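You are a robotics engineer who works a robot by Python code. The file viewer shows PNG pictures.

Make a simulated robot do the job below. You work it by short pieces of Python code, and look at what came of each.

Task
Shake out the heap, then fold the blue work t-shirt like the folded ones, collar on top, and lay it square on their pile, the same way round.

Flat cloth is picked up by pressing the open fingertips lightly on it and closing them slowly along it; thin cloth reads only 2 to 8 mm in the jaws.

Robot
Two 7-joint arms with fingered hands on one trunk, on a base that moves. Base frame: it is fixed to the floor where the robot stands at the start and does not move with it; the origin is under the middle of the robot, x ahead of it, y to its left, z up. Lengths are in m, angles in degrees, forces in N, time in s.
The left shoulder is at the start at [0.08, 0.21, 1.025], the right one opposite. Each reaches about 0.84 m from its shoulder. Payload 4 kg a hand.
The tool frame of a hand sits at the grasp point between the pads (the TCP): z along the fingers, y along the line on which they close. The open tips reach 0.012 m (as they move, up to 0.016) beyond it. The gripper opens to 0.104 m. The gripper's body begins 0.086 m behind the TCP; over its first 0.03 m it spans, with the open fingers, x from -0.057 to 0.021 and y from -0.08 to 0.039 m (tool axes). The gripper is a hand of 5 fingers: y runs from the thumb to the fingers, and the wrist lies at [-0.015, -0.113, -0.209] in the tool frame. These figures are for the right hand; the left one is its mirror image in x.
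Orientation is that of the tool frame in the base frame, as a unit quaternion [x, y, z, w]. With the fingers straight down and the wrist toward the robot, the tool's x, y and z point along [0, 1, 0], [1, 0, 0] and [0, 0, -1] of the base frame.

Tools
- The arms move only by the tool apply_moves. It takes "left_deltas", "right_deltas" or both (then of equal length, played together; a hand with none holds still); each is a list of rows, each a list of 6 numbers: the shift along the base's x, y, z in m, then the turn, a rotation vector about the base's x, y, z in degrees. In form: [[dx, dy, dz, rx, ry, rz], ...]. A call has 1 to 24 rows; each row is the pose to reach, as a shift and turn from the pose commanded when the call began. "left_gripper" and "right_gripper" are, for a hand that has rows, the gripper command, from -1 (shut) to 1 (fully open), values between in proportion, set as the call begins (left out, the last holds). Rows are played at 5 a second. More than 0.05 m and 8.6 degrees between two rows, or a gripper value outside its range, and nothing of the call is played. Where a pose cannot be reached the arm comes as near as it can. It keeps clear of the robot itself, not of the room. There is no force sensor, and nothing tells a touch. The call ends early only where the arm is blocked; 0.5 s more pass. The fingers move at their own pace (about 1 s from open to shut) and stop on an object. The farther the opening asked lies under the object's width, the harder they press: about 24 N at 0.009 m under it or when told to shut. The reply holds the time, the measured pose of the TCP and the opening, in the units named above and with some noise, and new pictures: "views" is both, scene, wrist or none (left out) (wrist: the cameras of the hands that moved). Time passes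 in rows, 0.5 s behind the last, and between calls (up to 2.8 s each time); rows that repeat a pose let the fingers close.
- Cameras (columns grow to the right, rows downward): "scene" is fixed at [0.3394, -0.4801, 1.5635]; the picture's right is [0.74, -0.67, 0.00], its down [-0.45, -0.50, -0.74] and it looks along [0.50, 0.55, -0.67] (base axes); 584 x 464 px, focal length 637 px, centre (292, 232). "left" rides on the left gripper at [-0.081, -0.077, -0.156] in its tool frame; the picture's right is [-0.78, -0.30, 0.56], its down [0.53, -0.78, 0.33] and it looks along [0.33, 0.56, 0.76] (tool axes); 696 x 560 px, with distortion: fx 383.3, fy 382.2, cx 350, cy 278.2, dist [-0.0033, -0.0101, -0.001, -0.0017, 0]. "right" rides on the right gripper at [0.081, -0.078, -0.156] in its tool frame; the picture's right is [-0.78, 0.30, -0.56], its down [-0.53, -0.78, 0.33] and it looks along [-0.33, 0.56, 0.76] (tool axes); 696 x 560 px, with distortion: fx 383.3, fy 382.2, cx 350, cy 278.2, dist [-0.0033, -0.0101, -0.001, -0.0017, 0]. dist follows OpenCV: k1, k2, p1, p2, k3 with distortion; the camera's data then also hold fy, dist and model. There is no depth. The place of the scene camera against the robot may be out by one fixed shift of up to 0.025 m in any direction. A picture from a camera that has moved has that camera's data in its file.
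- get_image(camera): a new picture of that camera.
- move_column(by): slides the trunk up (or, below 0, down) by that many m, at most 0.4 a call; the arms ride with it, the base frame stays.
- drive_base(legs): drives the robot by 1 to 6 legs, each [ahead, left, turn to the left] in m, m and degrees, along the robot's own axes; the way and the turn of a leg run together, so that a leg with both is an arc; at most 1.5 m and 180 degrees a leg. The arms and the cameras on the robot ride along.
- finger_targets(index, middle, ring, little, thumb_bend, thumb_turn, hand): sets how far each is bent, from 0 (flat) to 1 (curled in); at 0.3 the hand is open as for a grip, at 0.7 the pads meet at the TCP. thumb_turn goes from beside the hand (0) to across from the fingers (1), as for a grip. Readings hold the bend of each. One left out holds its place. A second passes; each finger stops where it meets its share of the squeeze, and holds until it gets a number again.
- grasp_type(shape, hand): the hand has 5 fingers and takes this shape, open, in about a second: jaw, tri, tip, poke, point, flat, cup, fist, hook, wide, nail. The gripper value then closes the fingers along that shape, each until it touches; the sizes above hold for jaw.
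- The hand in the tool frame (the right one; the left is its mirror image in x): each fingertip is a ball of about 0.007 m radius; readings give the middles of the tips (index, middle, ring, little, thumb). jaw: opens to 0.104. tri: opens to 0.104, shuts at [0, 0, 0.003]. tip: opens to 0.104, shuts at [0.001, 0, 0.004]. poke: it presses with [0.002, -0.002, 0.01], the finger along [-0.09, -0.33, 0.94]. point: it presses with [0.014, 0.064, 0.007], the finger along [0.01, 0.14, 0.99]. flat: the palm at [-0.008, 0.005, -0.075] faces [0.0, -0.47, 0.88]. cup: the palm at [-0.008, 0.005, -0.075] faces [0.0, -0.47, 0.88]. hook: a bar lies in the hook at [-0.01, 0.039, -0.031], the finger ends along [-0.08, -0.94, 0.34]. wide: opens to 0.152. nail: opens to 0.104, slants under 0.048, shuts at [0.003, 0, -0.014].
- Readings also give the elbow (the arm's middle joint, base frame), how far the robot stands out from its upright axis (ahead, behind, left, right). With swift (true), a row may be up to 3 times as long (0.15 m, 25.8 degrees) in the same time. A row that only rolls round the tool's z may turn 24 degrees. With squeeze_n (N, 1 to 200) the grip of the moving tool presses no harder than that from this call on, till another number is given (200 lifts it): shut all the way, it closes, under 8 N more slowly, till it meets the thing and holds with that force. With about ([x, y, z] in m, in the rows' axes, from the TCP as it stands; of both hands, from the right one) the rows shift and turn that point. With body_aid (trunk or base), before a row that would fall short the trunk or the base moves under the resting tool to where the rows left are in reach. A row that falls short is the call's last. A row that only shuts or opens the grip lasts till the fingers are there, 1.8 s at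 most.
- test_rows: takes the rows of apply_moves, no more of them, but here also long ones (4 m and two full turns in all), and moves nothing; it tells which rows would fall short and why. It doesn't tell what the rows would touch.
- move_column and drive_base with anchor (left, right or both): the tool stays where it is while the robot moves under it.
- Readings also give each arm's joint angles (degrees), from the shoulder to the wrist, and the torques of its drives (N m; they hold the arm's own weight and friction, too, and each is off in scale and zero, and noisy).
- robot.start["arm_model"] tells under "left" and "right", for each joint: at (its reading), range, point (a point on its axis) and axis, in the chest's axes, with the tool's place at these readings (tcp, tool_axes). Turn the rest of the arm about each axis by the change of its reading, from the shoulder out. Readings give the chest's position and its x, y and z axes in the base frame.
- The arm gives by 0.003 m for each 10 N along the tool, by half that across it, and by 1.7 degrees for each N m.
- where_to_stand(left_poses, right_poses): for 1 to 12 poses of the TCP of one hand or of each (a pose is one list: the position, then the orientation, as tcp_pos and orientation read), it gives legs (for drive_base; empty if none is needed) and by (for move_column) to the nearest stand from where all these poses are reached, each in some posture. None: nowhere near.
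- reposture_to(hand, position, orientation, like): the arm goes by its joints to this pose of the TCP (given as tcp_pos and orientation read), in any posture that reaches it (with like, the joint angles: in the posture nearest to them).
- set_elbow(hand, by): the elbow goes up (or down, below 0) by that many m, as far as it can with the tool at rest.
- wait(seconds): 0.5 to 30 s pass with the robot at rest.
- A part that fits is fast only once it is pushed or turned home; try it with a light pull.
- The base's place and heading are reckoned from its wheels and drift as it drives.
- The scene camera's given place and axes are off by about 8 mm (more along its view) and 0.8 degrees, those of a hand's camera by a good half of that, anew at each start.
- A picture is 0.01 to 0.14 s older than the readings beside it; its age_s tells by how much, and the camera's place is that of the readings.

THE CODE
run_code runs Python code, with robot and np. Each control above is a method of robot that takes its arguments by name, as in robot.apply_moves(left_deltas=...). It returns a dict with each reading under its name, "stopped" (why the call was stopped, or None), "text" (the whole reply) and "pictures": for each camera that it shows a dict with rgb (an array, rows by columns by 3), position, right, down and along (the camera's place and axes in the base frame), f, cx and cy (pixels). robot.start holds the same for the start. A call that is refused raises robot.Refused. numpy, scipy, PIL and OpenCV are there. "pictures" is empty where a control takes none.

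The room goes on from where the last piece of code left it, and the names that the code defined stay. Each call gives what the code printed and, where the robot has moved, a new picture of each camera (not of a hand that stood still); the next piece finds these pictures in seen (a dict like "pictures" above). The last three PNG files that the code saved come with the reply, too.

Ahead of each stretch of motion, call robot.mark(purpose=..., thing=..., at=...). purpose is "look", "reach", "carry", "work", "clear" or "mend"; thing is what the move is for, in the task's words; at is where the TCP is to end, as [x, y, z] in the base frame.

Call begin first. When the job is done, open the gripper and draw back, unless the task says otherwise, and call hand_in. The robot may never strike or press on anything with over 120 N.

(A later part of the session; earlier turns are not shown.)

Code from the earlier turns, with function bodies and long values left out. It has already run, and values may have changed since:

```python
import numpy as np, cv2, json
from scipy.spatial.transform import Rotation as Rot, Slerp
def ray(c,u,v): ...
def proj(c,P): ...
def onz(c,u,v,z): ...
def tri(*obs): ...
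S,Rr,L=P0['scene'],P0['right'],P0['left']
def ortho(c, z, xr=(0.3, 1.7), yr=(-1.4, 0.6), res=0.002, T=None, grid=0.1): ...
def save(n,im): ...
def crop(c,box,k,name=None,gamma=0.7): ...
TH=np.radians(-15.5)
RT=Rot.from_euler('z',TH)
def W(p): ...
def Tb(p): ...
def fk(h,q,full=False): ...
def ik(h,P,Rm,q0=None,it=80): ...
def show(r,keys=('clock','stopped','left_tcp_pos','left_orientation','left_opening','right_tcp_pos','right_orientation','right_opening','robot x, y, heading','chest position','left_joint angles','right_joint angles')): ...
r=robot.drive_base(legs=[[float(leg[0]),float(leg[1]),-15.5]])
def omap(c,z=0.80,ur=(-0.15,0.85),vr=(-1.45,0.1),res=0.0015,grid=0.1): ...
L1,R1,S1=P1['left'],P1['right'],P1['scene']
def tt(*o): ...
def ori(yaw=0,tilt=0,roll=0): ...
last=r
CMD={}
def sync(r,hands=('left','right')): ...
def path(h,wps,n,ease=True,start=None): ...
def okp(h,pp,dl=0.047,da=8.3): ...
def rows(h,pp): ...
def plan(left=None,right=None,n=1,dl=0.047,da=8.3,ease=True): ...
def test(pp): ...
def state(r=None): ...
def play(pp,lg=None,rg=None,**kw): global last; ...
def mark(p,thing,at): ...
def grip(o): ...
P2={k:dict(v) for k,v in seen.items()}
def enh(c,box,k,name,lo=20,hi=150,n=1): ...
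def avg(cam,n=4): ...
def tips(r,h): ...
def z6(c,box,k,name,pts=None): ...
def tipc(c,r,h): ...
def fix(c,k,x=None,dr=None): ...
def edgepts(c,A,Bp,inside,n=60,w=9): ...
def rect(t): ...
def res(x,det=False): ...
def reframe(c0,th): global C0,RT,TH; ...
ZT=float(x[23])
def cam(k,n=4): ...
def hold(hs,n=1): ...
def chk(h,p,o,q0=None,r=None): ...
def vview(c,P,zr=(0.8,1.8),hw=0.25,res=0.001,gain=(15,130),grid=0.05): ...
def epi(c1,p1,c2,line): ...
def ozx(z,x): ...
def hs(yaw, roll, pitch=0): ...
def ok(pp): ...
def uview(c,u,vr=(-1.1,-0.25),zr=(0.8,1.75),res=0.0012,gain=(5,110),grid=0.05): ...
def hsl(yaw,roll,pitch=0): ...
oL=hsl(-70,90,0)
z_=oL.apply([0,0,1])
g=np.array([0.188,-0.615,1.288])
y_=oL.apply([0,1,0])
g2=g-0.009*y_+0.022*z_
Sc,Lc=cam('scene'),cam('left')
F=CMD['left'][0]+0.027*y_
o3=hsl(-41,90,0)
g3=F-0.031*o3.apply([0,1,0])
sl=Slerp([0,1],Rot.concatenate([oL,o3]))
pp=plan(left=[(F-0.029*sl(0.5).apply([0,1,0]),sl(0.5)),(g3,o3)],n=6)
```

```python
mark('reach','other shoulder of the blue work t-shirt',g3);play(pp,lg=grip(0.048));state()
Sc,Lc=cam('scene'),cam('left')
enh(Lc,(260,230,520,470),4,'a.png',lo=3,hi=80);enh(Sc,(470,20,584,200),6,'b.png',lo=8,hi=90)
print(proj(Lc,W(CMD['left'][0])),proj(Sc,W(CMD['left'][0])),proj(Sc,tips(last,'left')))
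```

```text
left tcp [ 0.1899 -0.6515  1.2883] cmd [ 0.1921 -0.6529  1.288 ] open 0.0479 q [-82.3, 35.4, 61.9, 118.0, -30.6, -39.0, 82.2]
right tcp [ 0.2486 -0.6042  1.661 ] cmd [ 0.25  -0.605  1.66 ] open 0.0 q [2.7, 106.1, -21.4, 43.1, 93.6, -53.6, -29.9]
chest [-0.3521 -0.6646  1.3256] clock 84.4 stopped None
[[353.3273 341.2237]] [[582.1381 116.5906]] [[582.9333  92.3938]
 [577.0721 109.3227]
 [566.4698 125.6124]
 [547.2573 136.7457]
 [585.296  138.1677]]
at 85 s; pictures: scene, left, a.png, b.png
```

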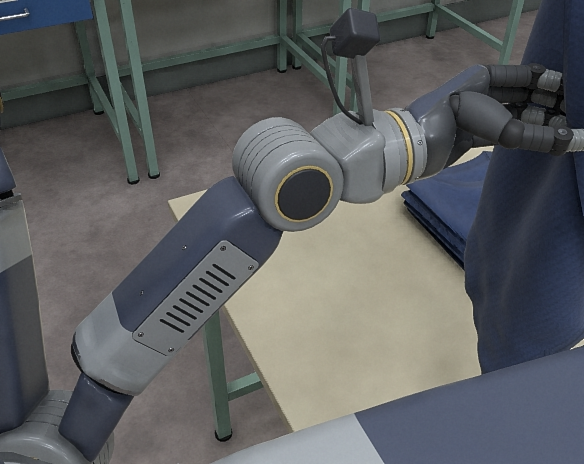

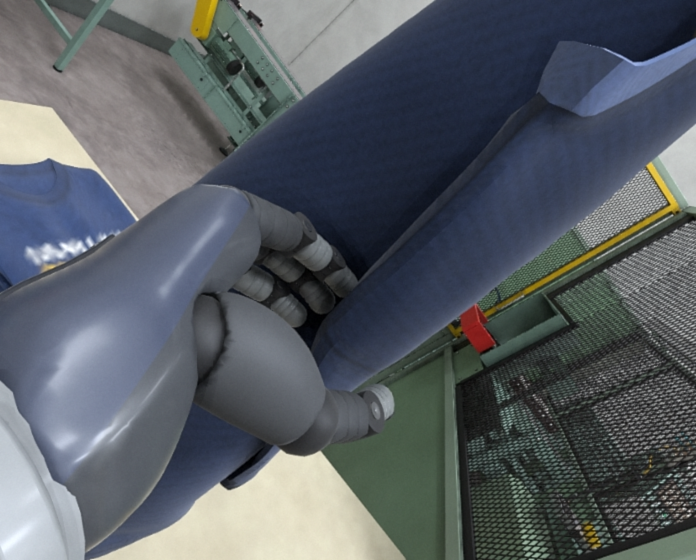

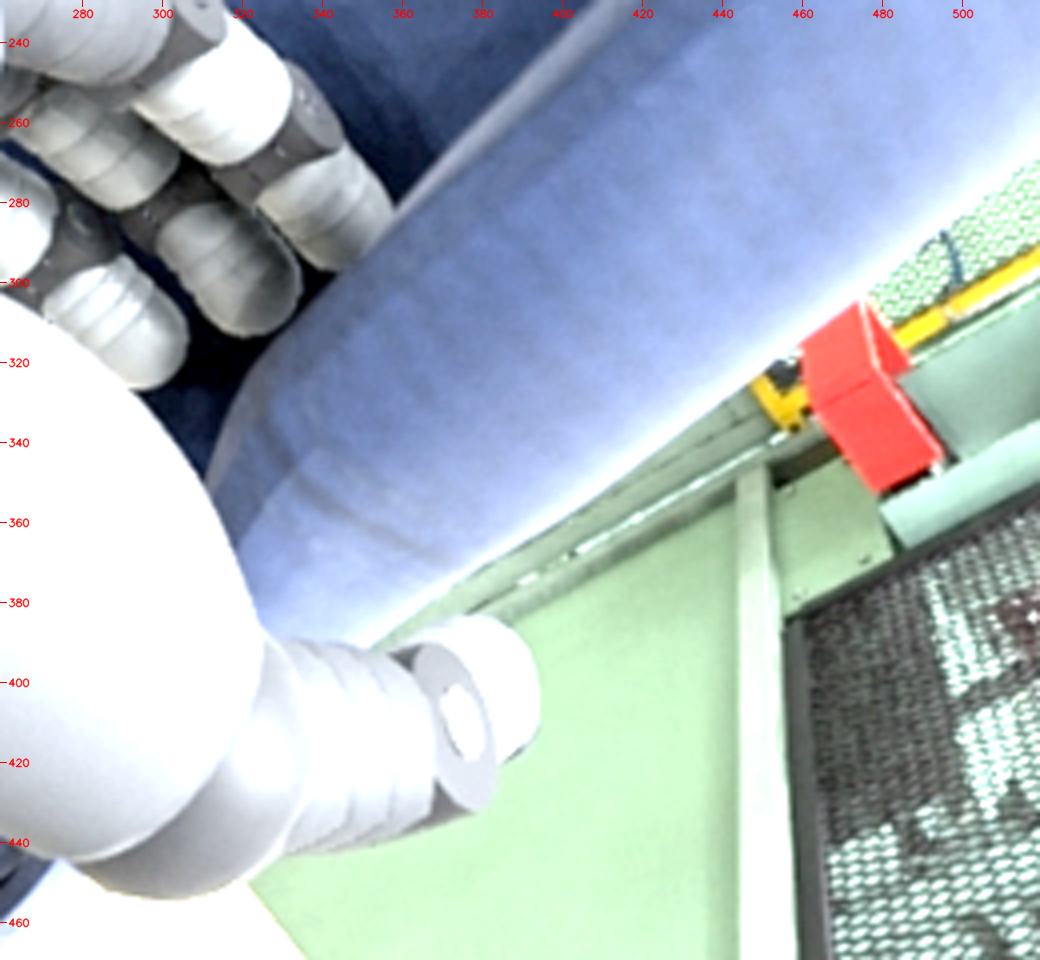

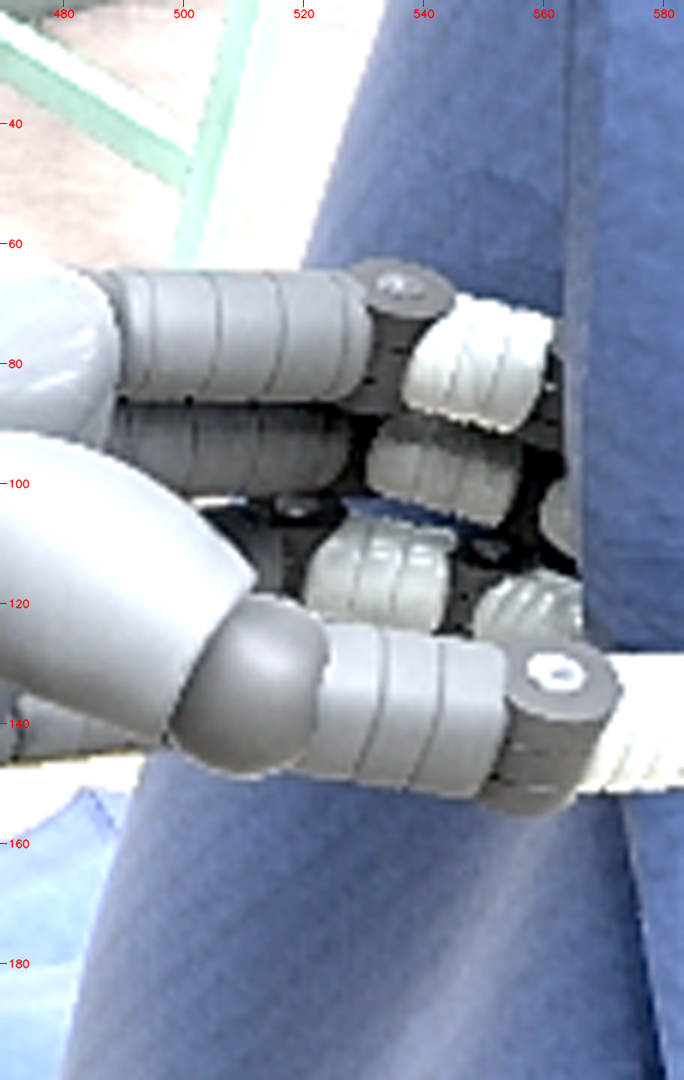

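```python
play(hold(['left'],5),lg=-1);state();print(last['left_fingertips'])
Lc=cam('left');enh(Lc,(260,230,520,470),4,'a.png',lo=3,hi=80)
```

```text
left tcp [ 0.19   -0.6514  1.2883] cmd [ 0.1921 -0.6529  1.288 ] open 0.0 q [-82.2, 35.4, 61.9, 118.0, -30.5, -39.1, 82.1]
right tcp [ 0.2487 -0.6039  1.661 ] cmd [ 0.25  -0.605  1.66 ] open 0.0 q [2.7, 106.1, -21.4, 43.1, 93.6, -53.5, -29.9]
chest [-0.3519 -0.6645  1.3256] clock 88.5 stopped None
[[-0.0059, 0.0039, 0.0035], [0.0102, 0.0018, 0.005], [0.0284, -0.0006, 0.0], [0.0436, 0.002, -0.0119], [-0.001, -0.0095, 0.0047]]
at 89 s; pictures: scene, left, a.png
```

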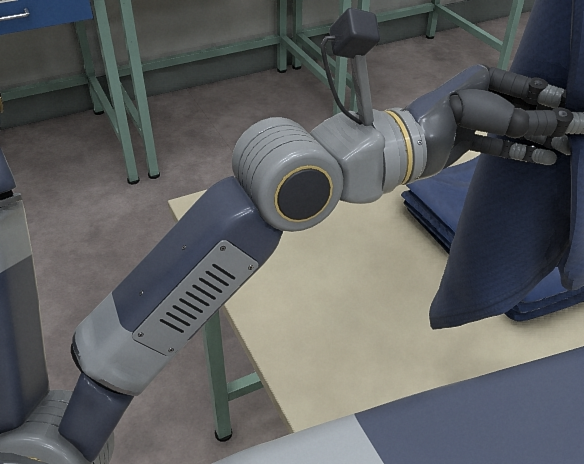

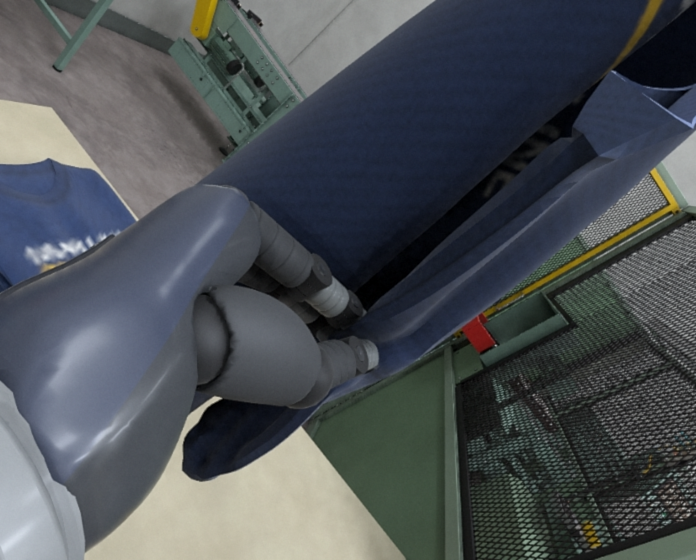

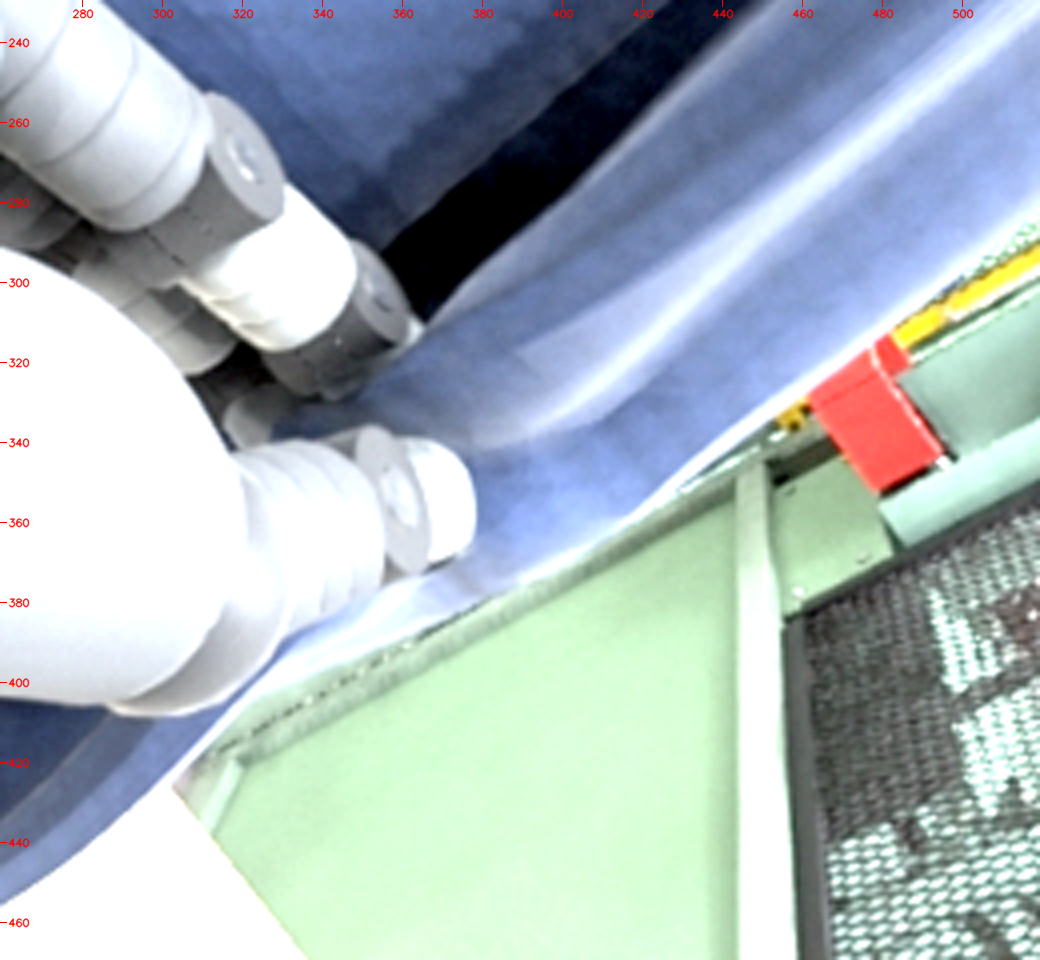

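```python
oL=ori(-10,52);oR=ori(10,52)
slL=Slerp([0,1],Rot.concatenate([CMD['left'][1],oL]));slR=Slerp([0,1],Rot.concatenate([CMD['right'][1],oR]))
pp=plan(left=[([0.17,-0.50,1.37],ori(-38,72,-40),0.5),([0.20,-0.475,1.55],oL,1)],right=[([0.23,-0.74,1.63],slR(0.5),0.5),([0.20,-0.85,1.55],oR,1)],n=16)
print(len(pp['left']),np.array([np.linalg.norm(a[0]-b[0]) for a,b in zip(pp['left'],pp['right'])]).round(3))
k=ok(pp);print(k)
if k[0]:
    mark('work','shake out the heap',[0.20,-0.475,1.55]);play(pp);state();print(last['left_fingertips'],last['right_fingertips'])
```

```text
16 [0.373 0.368 0.363 0.359 0.358 0.358 0.359 0.359 0.357 0.355 0.353 0.353
 0.356 0.361 0.368 0.375]
(True, 'every row is in reach')
left tcp [ 0.1984 -0.4733  1.5507] cmd [ 0.2   -0.475  1.55 ] open 0.0 q [-0.6, 89.0, 8.7, 99.0, 8.9, -99.7, -7.4]
right tcp [ 0.1983 -0.8479  1.5514] cmd [ 0.2  -0.85  1.55] open 0.0 q [45.6, 101.5, -34.5, 98.1, 52.1, -73.6, 35.6]
chest [-0.3517 -0.6644  1.324 ] clock 95.2 stopped None
[[-0.0058, 0.0038, 0.0052], [0.0083, 0.0012, 0.0048], [0.0284, -0.0006, 0.0], [0.0436, 0.002, -0.0119], [-0.0019, -0.0081, 0.004]] [[0.0083, 0.004, 0.0054], [-0.0071, 0.0053, 0.0058], [-0.0264, 0.0003, 0.0004], [-0.0417, 0.0021, -0.0122], [0.0011, -0.005, 0.0042]]
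at 95 s; pictures: scene, right, left
```

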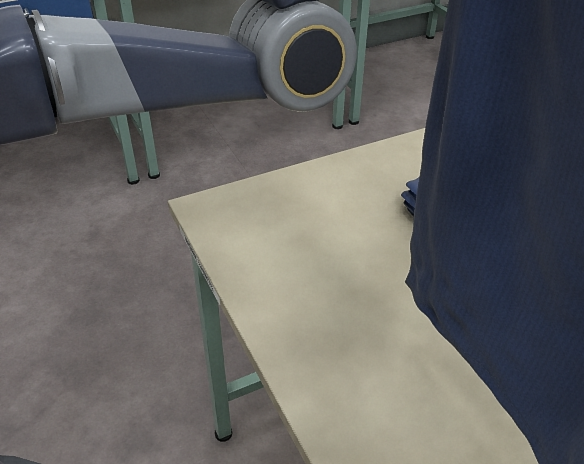

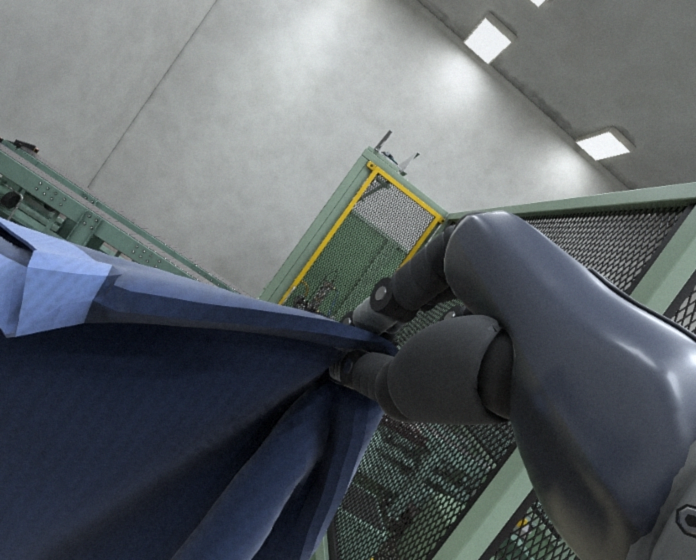

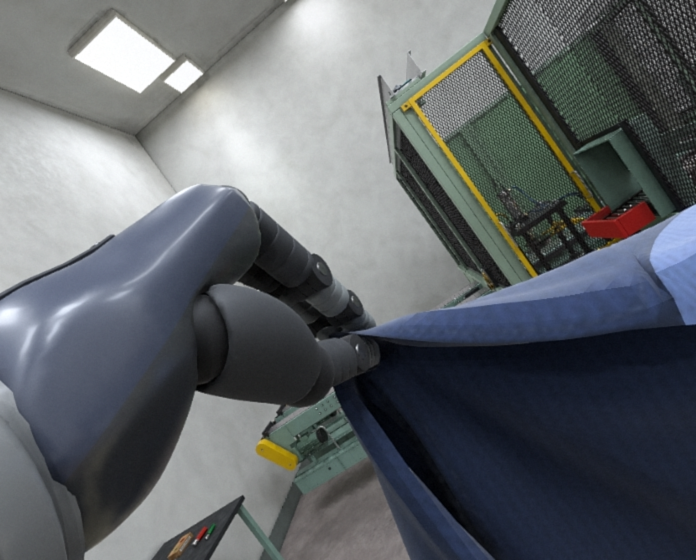

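```python
Rc,Sc,Lc=cam('right'),cam('scene'),cam('left')
save('a.png',np.hstack([uview(Sc,0.20),np.maximum(uview(Lc,0.20)*(np.arange(709)<344)[None,:,None],uview(Rc,0.20)*(np.arange(709)>=344)[None,:,None]).astype(np.uint8)]))
```

```text
at 97 s; pictures: a.png
```

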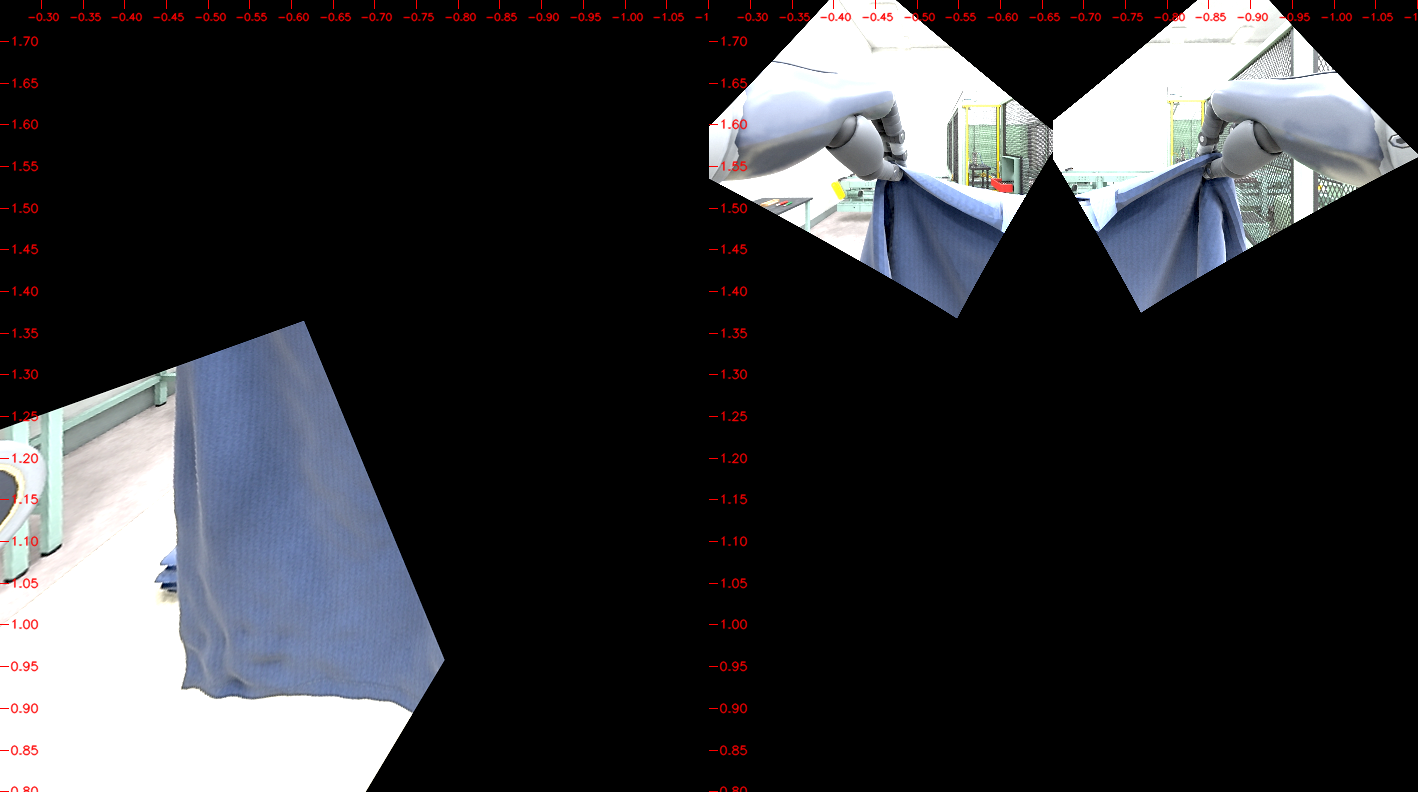

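```python
oL=ori(-10,48);oR=ori(10,48)
bl=np.array([0.21,-0.465,1.53]);br=np.array([0.21,-0.86,1.53]);up=np.array([0.045,0,0.12])
seqz=[0,0,1,1,0,0,1,1,0,0,1,1,0,0,0]
pp={'left':[(bl+up*k,oL) for k in seqz],'right':[(br+up*k,oR) for k in seqz]}
k=ok(pp);print(k)
if k[0]:
    mark('work','shake out the heap',bl);play(pp,swift=True);state();print(last['left_fingertips'],last['right_fingertips'])
```

```text
(True, 'every row is in reach')
left tcp [ 0.2077 -0.4634  1.5304] cmd [ 0.21  -0.465  1.53 ] open 0.0 q [0.9, 88.3, 9.6, 97.0, 10.2, -101.7, -8.3]
right tcp [ 0.2077 -0.8578  1.5314] cmd [ 0.21 -0.86  1.53] open 0.0 q [25.6, 90.3, -16.6, 96.6, 35.9, -90.5, 17.1]
chest [-0.3511 -0.6644  1.3225] clock 102.6 stopped None
[[-0.0066, 0.0045, 0.0047], [0.0083, 0.0012, 0.0048], [0.0284, -0.0006, 0.0], [0.0436, 0.002, -0.0119], [-0.0019, -0.0081, 0.004]] [[0.0083, 0.004, 0.0054], [-0.0071, 0.0053, 0.0058], [-0.0264, 0.0003, 0.0004], [-0.0417, 0.0021, -0.0122], [0.0011, -0.005, 0.0042]]
at 103 s; pictures: scene, right, left
```

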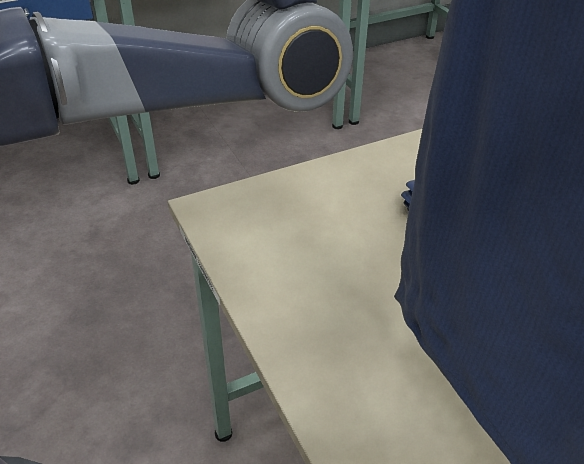

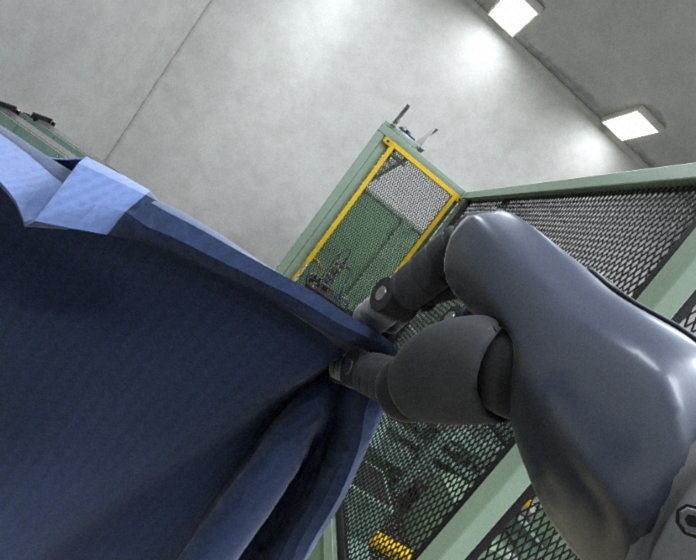

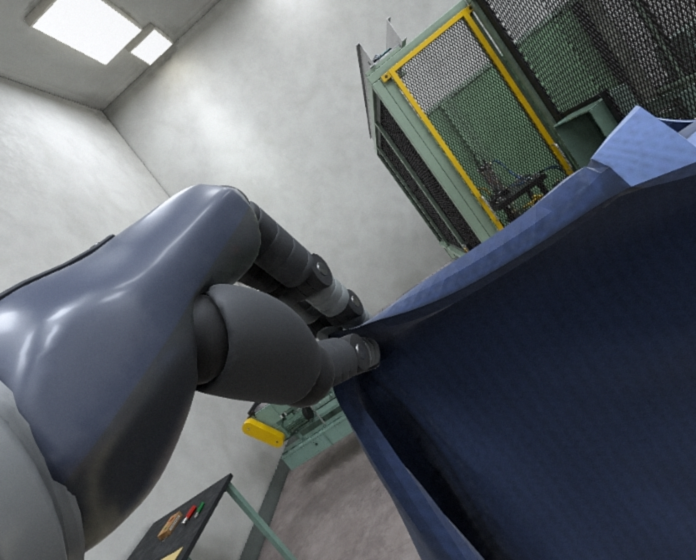

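```python
def base_T(r=None):
    r=r or last;x,y,hd=r['robot x, y, heading'];p=Tb([x,y,0]);return p[0],p[1],hd-np.degrees(TH)
print(base_T())
def emu(stand,dz,p,o):
    """pose that a hand would have, in the present stand, if the robot stood at stand (u,v,heading) with the trunk dz higher"""
    u0,v0,h0=base_T();R=Rot.from_euler('z',h0-stand[2],degrees=True)
    return R.apply(np.array(p)-[stand[0],stand[1],dz])+[u0,v0,0],R*o
def tl(left=None,right=None):
    a={}
    if left: a['left_deltas']=rows('left',left)
    if right: a['right_deltas']=rows('right',right)
    t=robot.test_rows(**a);return t['text'].split('\nleft fing')[0].split('\nright fing')[0]
u0,v0,_=base_T()
for z in (0.75,0.85,0.95):
  for d in (0.26,0.22,0.18,0.14,0.10):
    o=ori(90,0)
    print(z,d,tl(right=[(np.array([u0+0.45,v0-0.15,1.1]),ori(45,10)),(np.array([u0+0.35,v0-0.0,z]),o),(np.array([u0+d,v0-0.0,z]),o)])[:170])
```

```text
(np.float64(-0.35375668621945405), np.float64(-0.6649819419392151), np.float64(-0.7084431563429341))
0.75 0.26 every row is in reach
0.75 0.22 every row is in reach
0.75 0.18 every row is in reach
0.75 0.14 every row is in reach
0.75 0.1 every row is in reach
0.85 0.26 every row is in reach
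0.85 0.22 every row is in reach
0.85 0.18 every row is in reach
0.85 0.14 every row is in reach
0.85 0.1 every row is in reach
0.95 0.26 every row is in reach
0.95 0.22 every row is in reach
0.95 0.18 every row is in reach
0.95 0.14 every row is in reach
0.95 0.1 every row is in reach
at 105 s; pictures: scene
```

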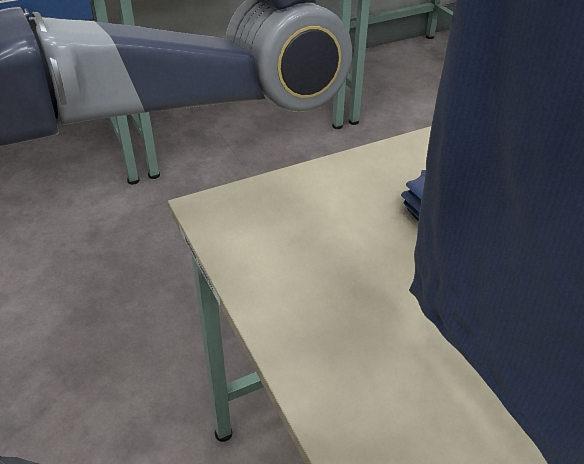

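```python
for z in (0.78,0.9,1.0,1.1):
  for d in (0.14,0.10,0.06,0.02,-0.02,-0.06):
    o=ori(90,0)
    m=tl(right=[(np.array([u0+0.45,v0-0.15,1.1]),ori(45,10)),(np.array([u0+0.3,v0-0.0,z]),o),(np.array([u0+d,v0-0.0,z]),o)])
    print(z,d,m[:170])
    if 'every' not in m: break
```

```text
0.78 0.14 every row is in reach
0.78 0.1 every row is in reach
0.78 0.06 every row is in reach
0.78 0.02 every row is in reach
0.78 -0.02 every row is in reach
0.78 -0.06 right hand would fall short: row 3 (row 3: the arm would meet the robot's body; short by 0.027 m and 0.0 degrees; no clear posture reaches the last pose from here; it doe
0.9 0.14 every row is in reach
0.9 0.1 every row is in reach
0.9 0.06 every row is in reach
0.9 0.02 every row is in reach
0.9 -0.02 every row is in reach
0.9 -0.06 right hand would fall short: row 3 (row 3: the arm would meet the robot's body; short by 0.027 m and 0.0 degrees; no clear posture reaches the last pose from here; it doe
1.0 0.14 every row is in reach
1.0 0.1 every row is in reach
1.0 0.06 every row is in reach
1.0 0.02 every row is in reach
1.0 -0.02 every row is in reach
1.0 -0.06 right hand would fall short: row 3 (row 3: the arm would meet the robot's body; short by 0.022 m and 0.0 degrees; no clear posture reaches the last pose from here; it doe
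1.1 0.14 right hand would fall short: row 3 (row 3: the arm would meet the robot's body; short by 0.035 m and 0.0 degrees; the last pose is in reach with the trunk moved by 0.1 m;
at 105 s; pictures: scene
```

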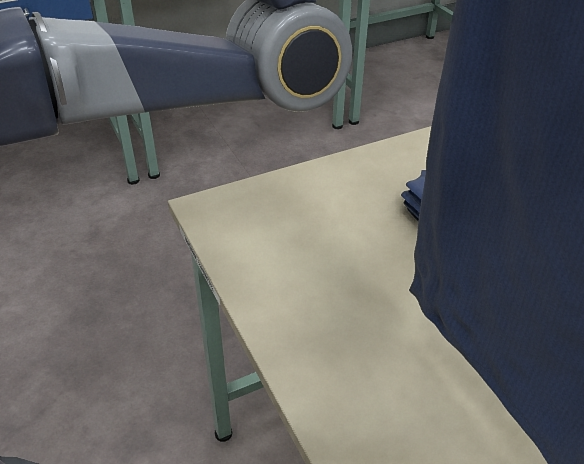

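```python
a=z6(L,(620,500,696,560),6,None);b=z6(L1,(620,490,696,560),6,None)[:360];c=z6(R1,(0,490,76,560),6,None)[:360]
save('a.png',np.hstack([a,b,c]))
save('b.png',cv2.resize(R1['rgb'],None,fx=2,fy=2,interpolation=cv2.INTER_CUBIC))
save('c.png',np.hstack([cv2.resize(robot.get_image(camera='right')['pictures']['right']['rgb'],None,fx=1,fy=1),P2['left']['rgb']]))
```

```text
at 105 s; pictures: a.png, b.png, c.png
```

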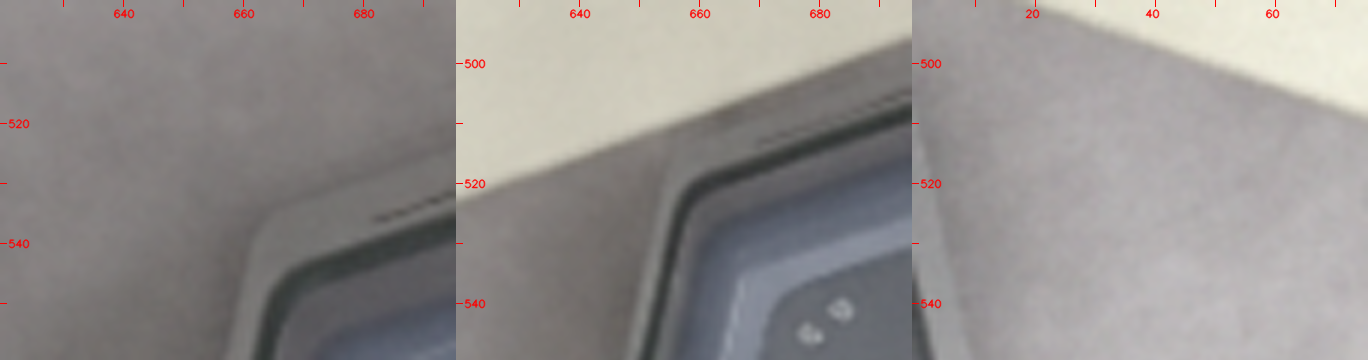

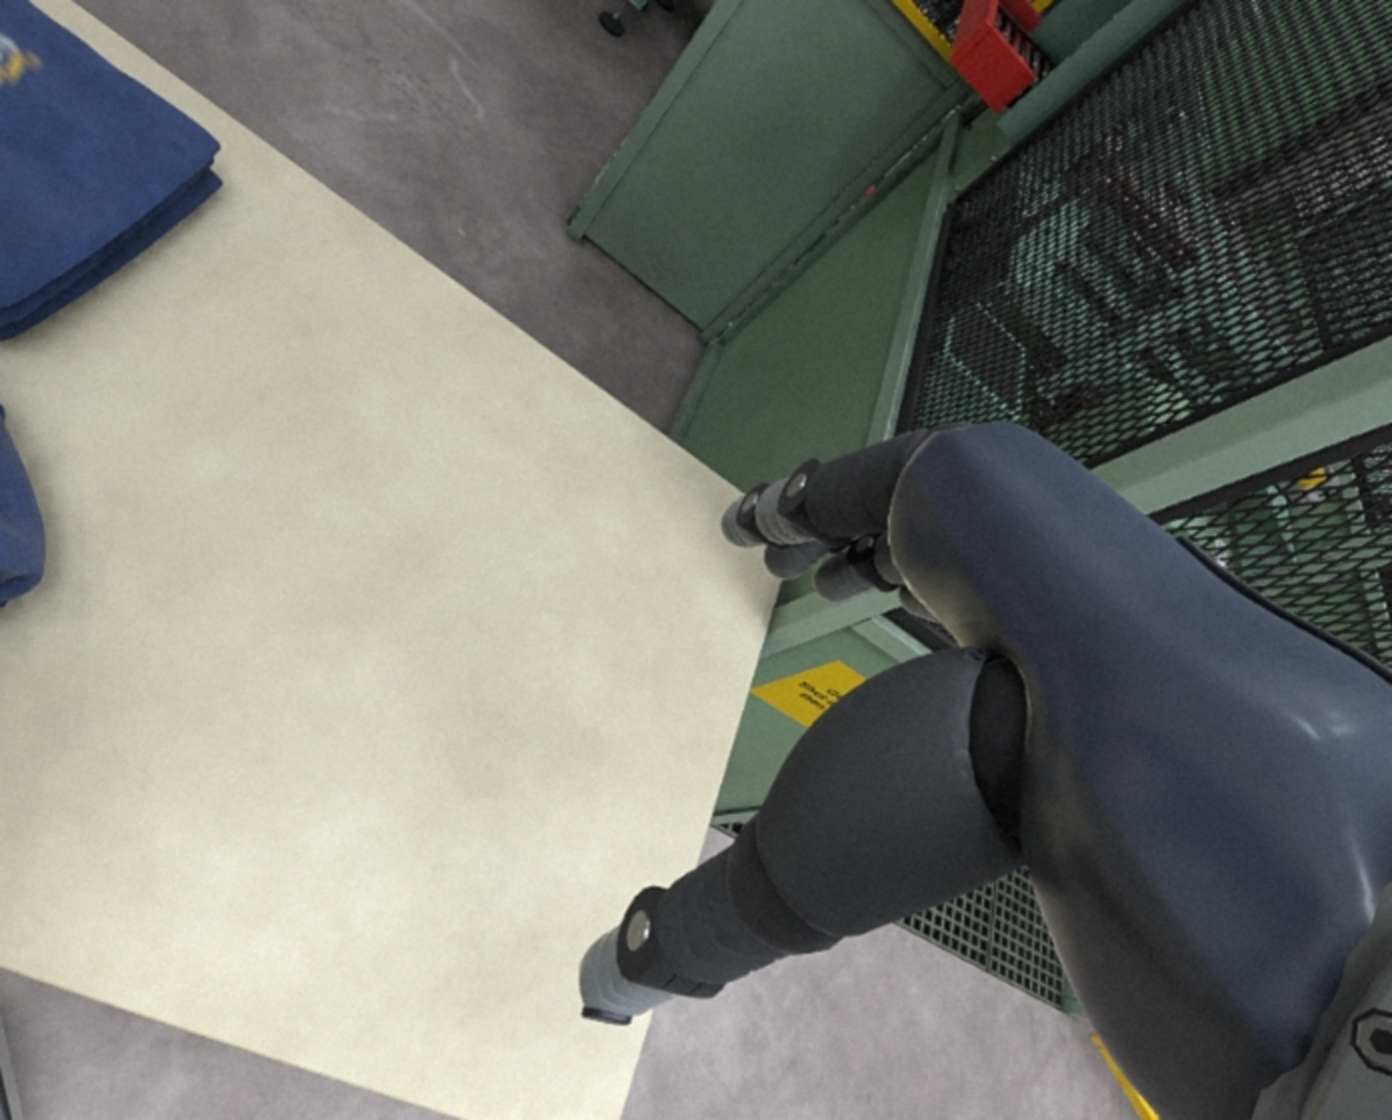

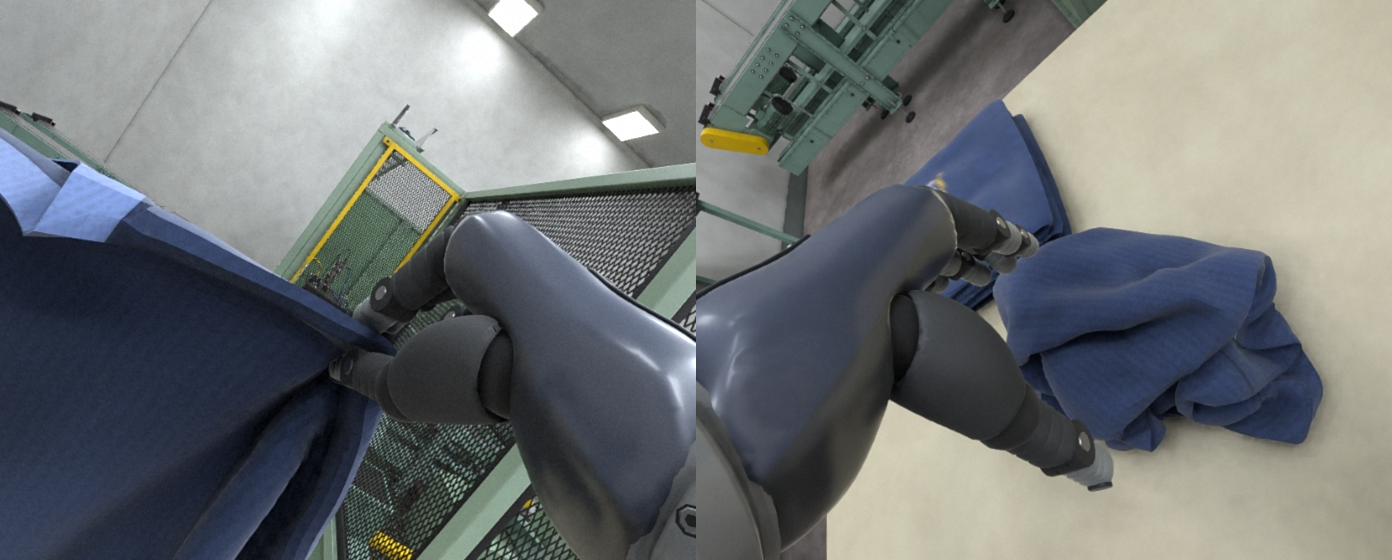

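```python
cR1=fix(R1,'right');cL1=fix(L1,'left');cL0=fix(L,'left');cR0=fix(Rr,'right')
# post: intersect the ray through its lit face with the machine's front plane
for px in [(600,205),(560,235),(580,252),(385,318),(692,172),(692,205)]:
    o_,d_=ray(cR1,*px);o_=Tb(o_);d_=RT.inv().apply(d_);print(px,[(o_+d_*(uu-o_[0])/d_[0]).round(3) for uu in (0.55,0.6)])
print('floor line',[Tb(onz(cR1,u,v,0)).round(3) for u,v in [(535,505),(450,462),(358,412),(355,170),(336,220)]])
x,y,hd=r['robot x, y, heading'];Rb=Rot.from_euler('z',hd,degrees=True)
for z in (0.05,0.15):
    print(z,[Rb.inv().apply(onz(cL1,u,v,z)-[x,y,0]).round(3) for u,v in [(655,516),(645,559),(695,500)]],[Rb.inv().apply(onz(cR1,u,v,z)-[x,y,0]).round(3) for u,v in [(1,510),(9,559)]],onz(cL0,662,537,z).round(3))
print('legs',Tb(onz(cL0,469,366,0)),Tb(onz(cR0,300,517,0)))
o_,d_=ray(cR0,473,550);print([Tb(onz(cR0,u,v,z)).round(3) for u,v in [(440,535),(430,555)] for z in (0.5,0.6,0.7)])
```

```text
(600, 205) [array([ 0.55 , -1.251,  1.359]), array([ 0.6  , -1.293,  1.341])]
(560, 235) [array([ 0.55 , -1.273,  1.288]), array([ 0.6  , -1.317,  1.262])]
(580, 252) [array([ 0.55 , -1.323,  1.291]), array([ 0.6  , -1.372,  1.265])]
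(385, 318) [array([ 0.55 , -1.297,  0.822]), array([ 0.6  , -1.344,  0.747])]
(692, 172) [array([ 0.55 , -1.264,  1.461]), array([ 0.6  , -1.307,  1.453])]
(692, 205) [array([ 0.55 , -1.316,  1.441]), array([ 0.6  , -1.364,  1.431])]
floor line [array([ 0.58 , -3.163,  0.   ]), array([ 0.572, -2.434,  0.   ]), array([ 0.579, -1.811,  0.   ]), array([ 1.881, -1.314,  0.   ]), array([ 1.461, -1.334,  0.   ])]
0.05 [array([0.248, 0.11 , 0.05 ]), array([0.163, 0.194, 0.05 ]), array([ 0.252, -0.002,  0.05 ])] [array([ 0.227, -0.131,  0.05 ]), array([ 0.135, -0.216,  0.05 ])] [0.252 0.107 0.05 ]
0.15 [array([0.261, 0.106, 0.15 ]), array([0.182, 0.184, 0.15 ]), array([0.265, 0.002, 0.15 ])] [array([ 0.241, -0.135,  0.15 ]), array([ 0.155, -0.214,  0.15 ])] [0.268 0.102 0.15 ]
legs [ 0.0337 -0.0355  0.    ] [ 0.0246 -1.2694  0.    ]
[array([ 0.096, -1.337,  0.5  ]), array([ 0.057, -1.24 ,  0.6  ]), array([ 0.018, -1.144,  0.7  ]), array([ 0.048, -1.329,  0.5  ]), array([ 0.016, -1.233,  0.6  ]), array([-0.017, -1.138,  0.7  ])]
at 105 s; pictures: none, as the robot has not moved
```

```python
def ride(r0,r1):
    """carry the commanded hand poses along with a base or column move"""
    sync(r1)
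def drive(u,v,hd,via=(),**kw):
    global last
    cu,cv,ch=base_T();legs=[]
    for (tu,tv,th) in list(via)+[(u,v,hd)]:
        d=Rot.from_euler('z',-ch,degrees=True).apply([tu-cu,tv-cv,0])[:2];a=np.radians(th-ch)
        if abs(a)>1e-3:
            M=np.array([[np.sin(a)/a,-(1-np.cos(a))/a],[(1-np.cos(a))/a,np.sin(a)/a]]);d=np.linalg.solve(M,d)
        legs.append([float(d[0]),float(d[1]),float(th-ch)]);cu,cv,ch=tu,tv,th
    last=robot.drive_base(legs=legs,**kw);sync(last);print('base',np.round(base_T(),3),last['stopped'])
def column(by,**kw):
    global last
    last=robot.move_column(by=by,**kw);sync(last)
mark('carry','blue work t-shirt',[-0.04,-0.728,1.1])
drive(-0.53,-0.89,0)
column(-0.12)
pp=plan(left=[([-0.04,-0.728,1.22],ori(-8,42),0.4),([-0.015,-0.728,1.02],ori(-6,30),0.75),([0.10,-0.728,0.90],ori(-5,18),1)],
        right=[([-0.04,-1.122,1.22],ori(8,42),0.4),([-0.015,-1.122,1.02],ori(6,30),0.75),([0.10,-1.122,0.90],ori(5,18),1)],n=18)
k=ok(pp);print(k)
if k[0]: play(pp)
state();print(Tb(last['left_elbow']),Tb(last['right_elbow']))
```

```text
base [-0.534 -0.893  0.292] None
(True, 'every row is in reach')
left tcp [ 0.0997 -0.7279  0.8995] cmd [ 0.1   -0.728  0.9  ] open 0.0 q [-6.1, 26.7, 4.6, 87.3, 1.9, -59.2, -4.6]
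right tcp [ 0.1001 -1.1219  0.8996] cmd [ 0.1   -1.122  0.9  ] open 0.0 q [31.1, 30.1, -32.6, 87.0, 17.4, -57.1, -0.6]
chest [-0.5311 -0.8908  1.2027] clock 113.9 stopped None
[-0.34   -0.6939  0.926 ] [-0.3432 -1.1789  0.935 ]
at 114 s; pictures: scene, right, left
```

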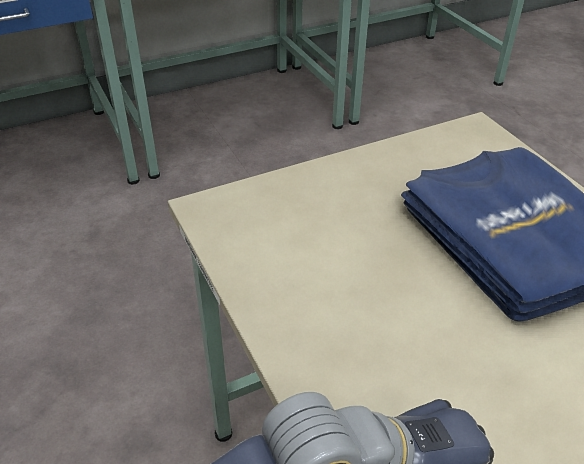

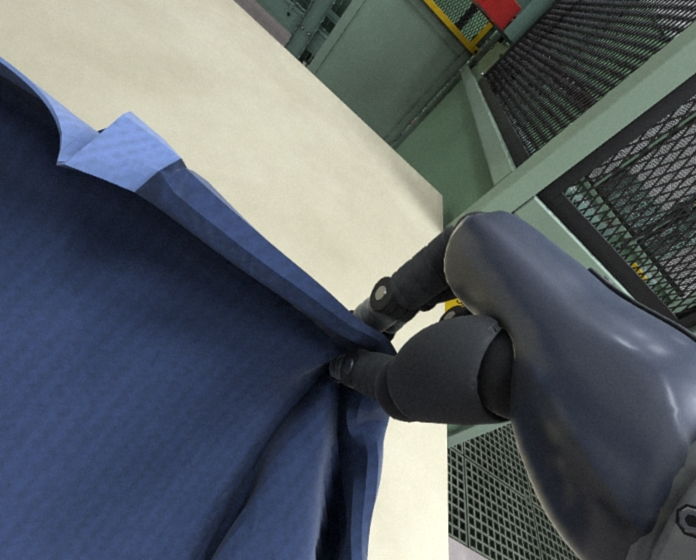

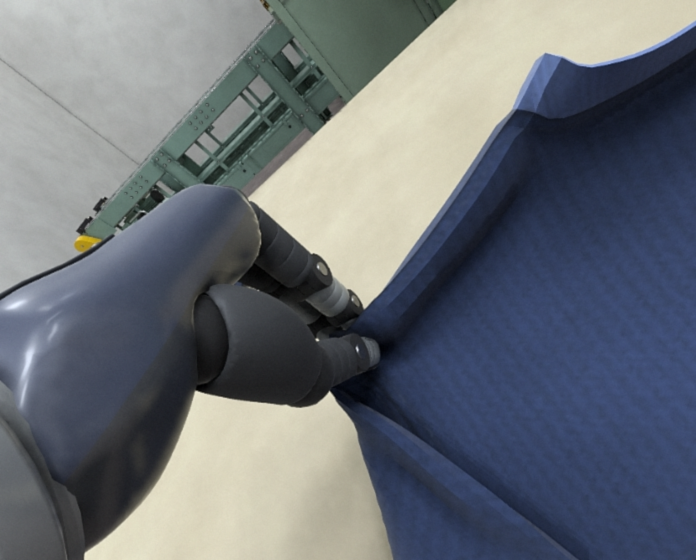

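```python
def tabfit(cams,w=10):
    """shift (du,dv,dtheta) of the table as the hand cameras see it now"""
    K=W([[0,0,ZT],[0.7392,0,ZT],[0.7392,-1.3014,ZT],[0,-1.3014,ZT]]);cen=K.mean(0);obs=[]
    for c in cams:
        for e in range(4):
            A_,B_=K[e],K[(e+1)%4];ins=cen-(A_+B_)/2;ins/=np.linalg.norm(ins)
            pts=edgepts(c,A_,B_,ins,n=90,w=w)
            if len(pts)>4:
                Q=np.array([Tb(onz(c,*p,ZT)) for p in pts]);d=np.linalg.norm(Q-Tb(c['position']),axis=1)
                err=[Q[:,1],Q[:,0]-0.7392,Q[:,1]+1.3014,Q[:,0]][e];al=Q[:,0] if e in(0,2) else Q[:,1]
                g=np.abs(err-np.median(err))<0.004
                print(['left','far','right','near'][e],g.sum(),'off',np.median(err).round(4),'span',al[g].min().round(2),al[g].max().round(2),'slope deg',np.degrees(np.polyfit(al[g],err[g],1)[0]).round(2) if g.sum()>3 else None)
Rc,Lc=cam('right',2),cam('left',2);tabfit([Rc,Lc])
mark('work','spread the blue work t-shirt',[0.585,-0.728,0.90])
drive(-0.048,-0.89,0);state()
```

```text
far 32 off -0.0021 span -1.28 -0.81 slope deg -0.43
right 24 off 0.0012 span 0.1 0.72 slope deg 0.14
far 30 off 0.0009 span -1.01 -0.56 slope deg -0.3
base [-0.049 -0.89   0.292] None
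left tcp [ 0.5866 -0.7255  0.9004] cmd [ 0.5866 -0.7255  0.9004] open 0.0 q [-6.2, 26.5, 4.6, 87.4, 1.8, -59.0, -4.5]
right tcp [ 0.5875 -1.1193  0.9002] cmd [ 0.5875 -1.1193  0.9002] open 0.0 q [31.2, 30.0, -32.6, 87.0, 17.3, -56.8, -0.7]
chest [-0.0443 -0.8883  1.2027] clock 120.2 stopped None
at 120 s; pictures: scene, right, left
```

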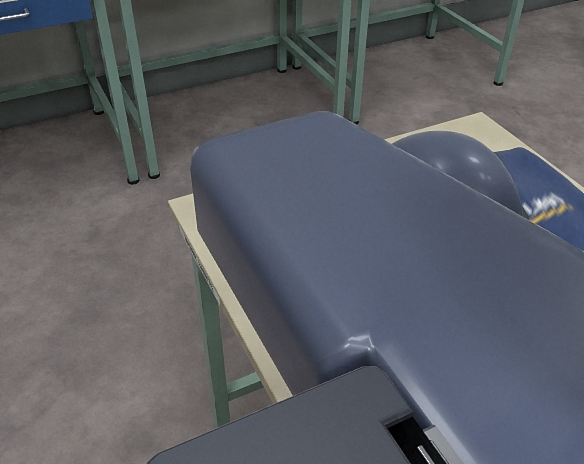

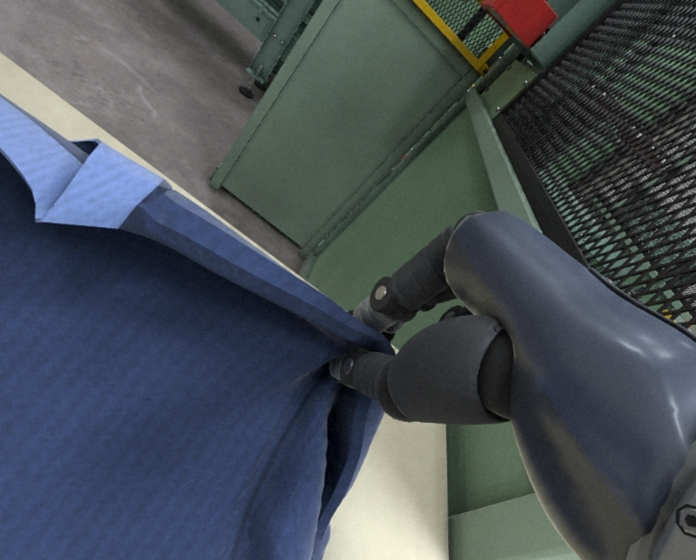

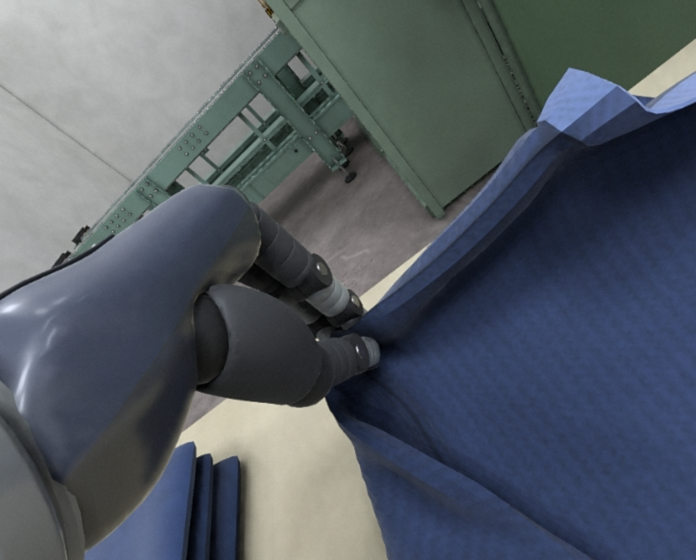

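```python
for tl_ in (-24,-20,-16):
    pp=plan(left=[([0.61,-0.724,0.865],ori(-4,-3),0.55),([0.615,-0.724,0.826],ori(-3,tl_),1)],right=[([0.61,-1.122,0.865],ori(4,-3),0.55),([0.615,-1.122,0.826],ori(3,tl_),1)],n=9)
    k=ok(pp);print(tl_,k)
    if k[0]: break
if k[0]:
    mark('work','spread the blue work t-shirt',[0.615,-0.724,0.826]);play(pp);state()
```

```text
-24 (True, 'every row is in reach')
left tcp [ 0.6174 -0.7241  0.8249] cmd [ 0.615 -0.724  0.826] open 0.0 q [-4.0, 65.2, 3.8, 22.2, -3.1, -74.5, -0.7]
right tcp [ 0.6179 -1.1214  0.8248] cmd [ 0.615 -1.122  0.826] open 0.0 q [10.4, 65.7, -29.7, 24.0, 27.2, -73.6, -1.3]
chest [-0.0408 -0.8882  1.2027] clock 124.7 stopped None
at 125 s; pictures: scene, right, left
```

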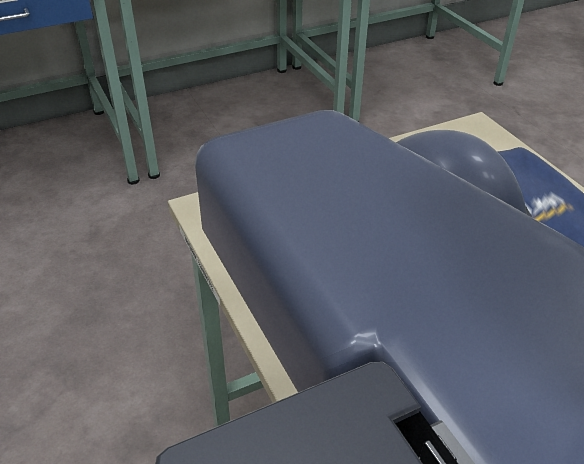

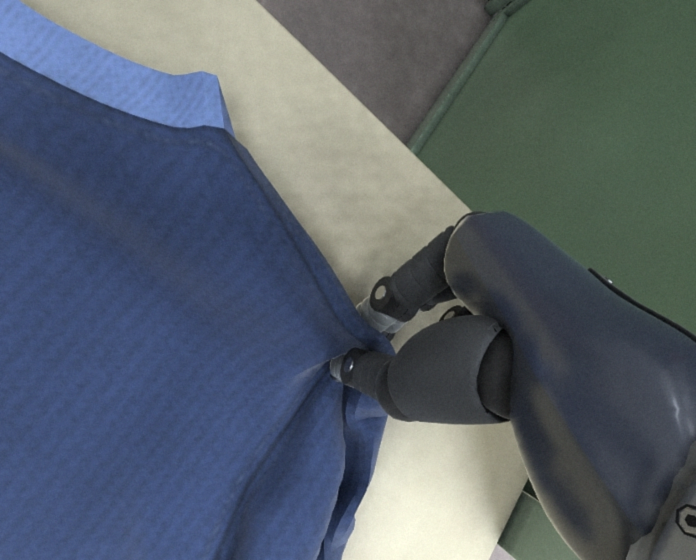

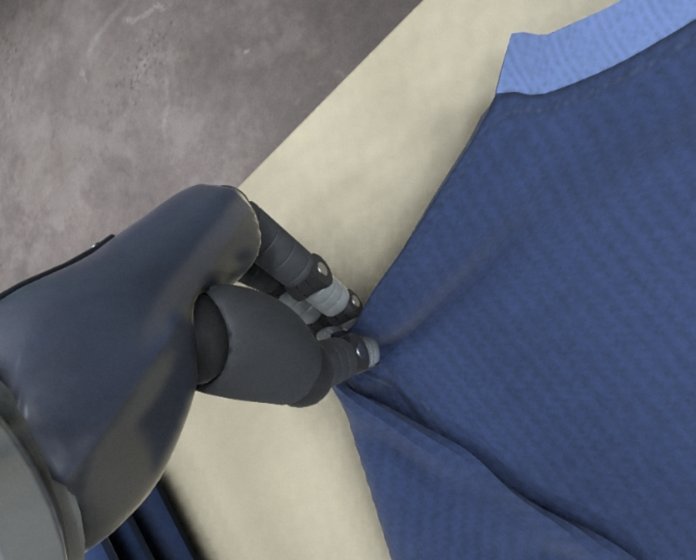

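```python
mark('clear','blue work t-shirt',[0.36,-0.75,1.10])
pl_,ol_=CMD['left'];pr_,or_=CMD['right']
pp={'left':[(pl_+[0,0,0.002*i],ol_) for i in range(1,6)],'right':[(pr_+[0,0,0.002*i],or_) for i in range(1,6)]}
play(pp,lg=grip(0.05),rg=grip(0.05));print(last['left_opening'],last['right_opening'])
pp=plan(left=[([0.615,-0.724,0.90],ori(-3,-18)),([0.36,-0.72,1.10],ori(0,-8))],right=[([0.615,-1.122,0.90],ori(3,-18)),([0.36,-1.10,1.10],ori(0,-8))],n=12)
k=ok(pp);print(k)
if k[0] and last['left_opening']>0.02 and last['right_opening']>0.02: play(pp)
state()
```

```text
0.0499 0.0498
(True, 'every row is in reach')
left tcp [ 0.3625 -0.721   1.0985] cmd [ 0.36 -0.72  1.1 ] open 0.0499 q [-53.1, 77.9, 49.4, 118.5, -70.1, -115.0, -48.4]
right tcp [ 0.3627 -1.1005  1.0984] cmd [ 0.36 -1.1   1.1 ] open 0.0499 q [51.3, 78.5, -49.7, 119.1, 70.2, -115.4, 51.1]
chest [-0.0427 -0.8892  1.2027] clock 129.2 stopped None
at 129 s; pictures: scene, right, left
```

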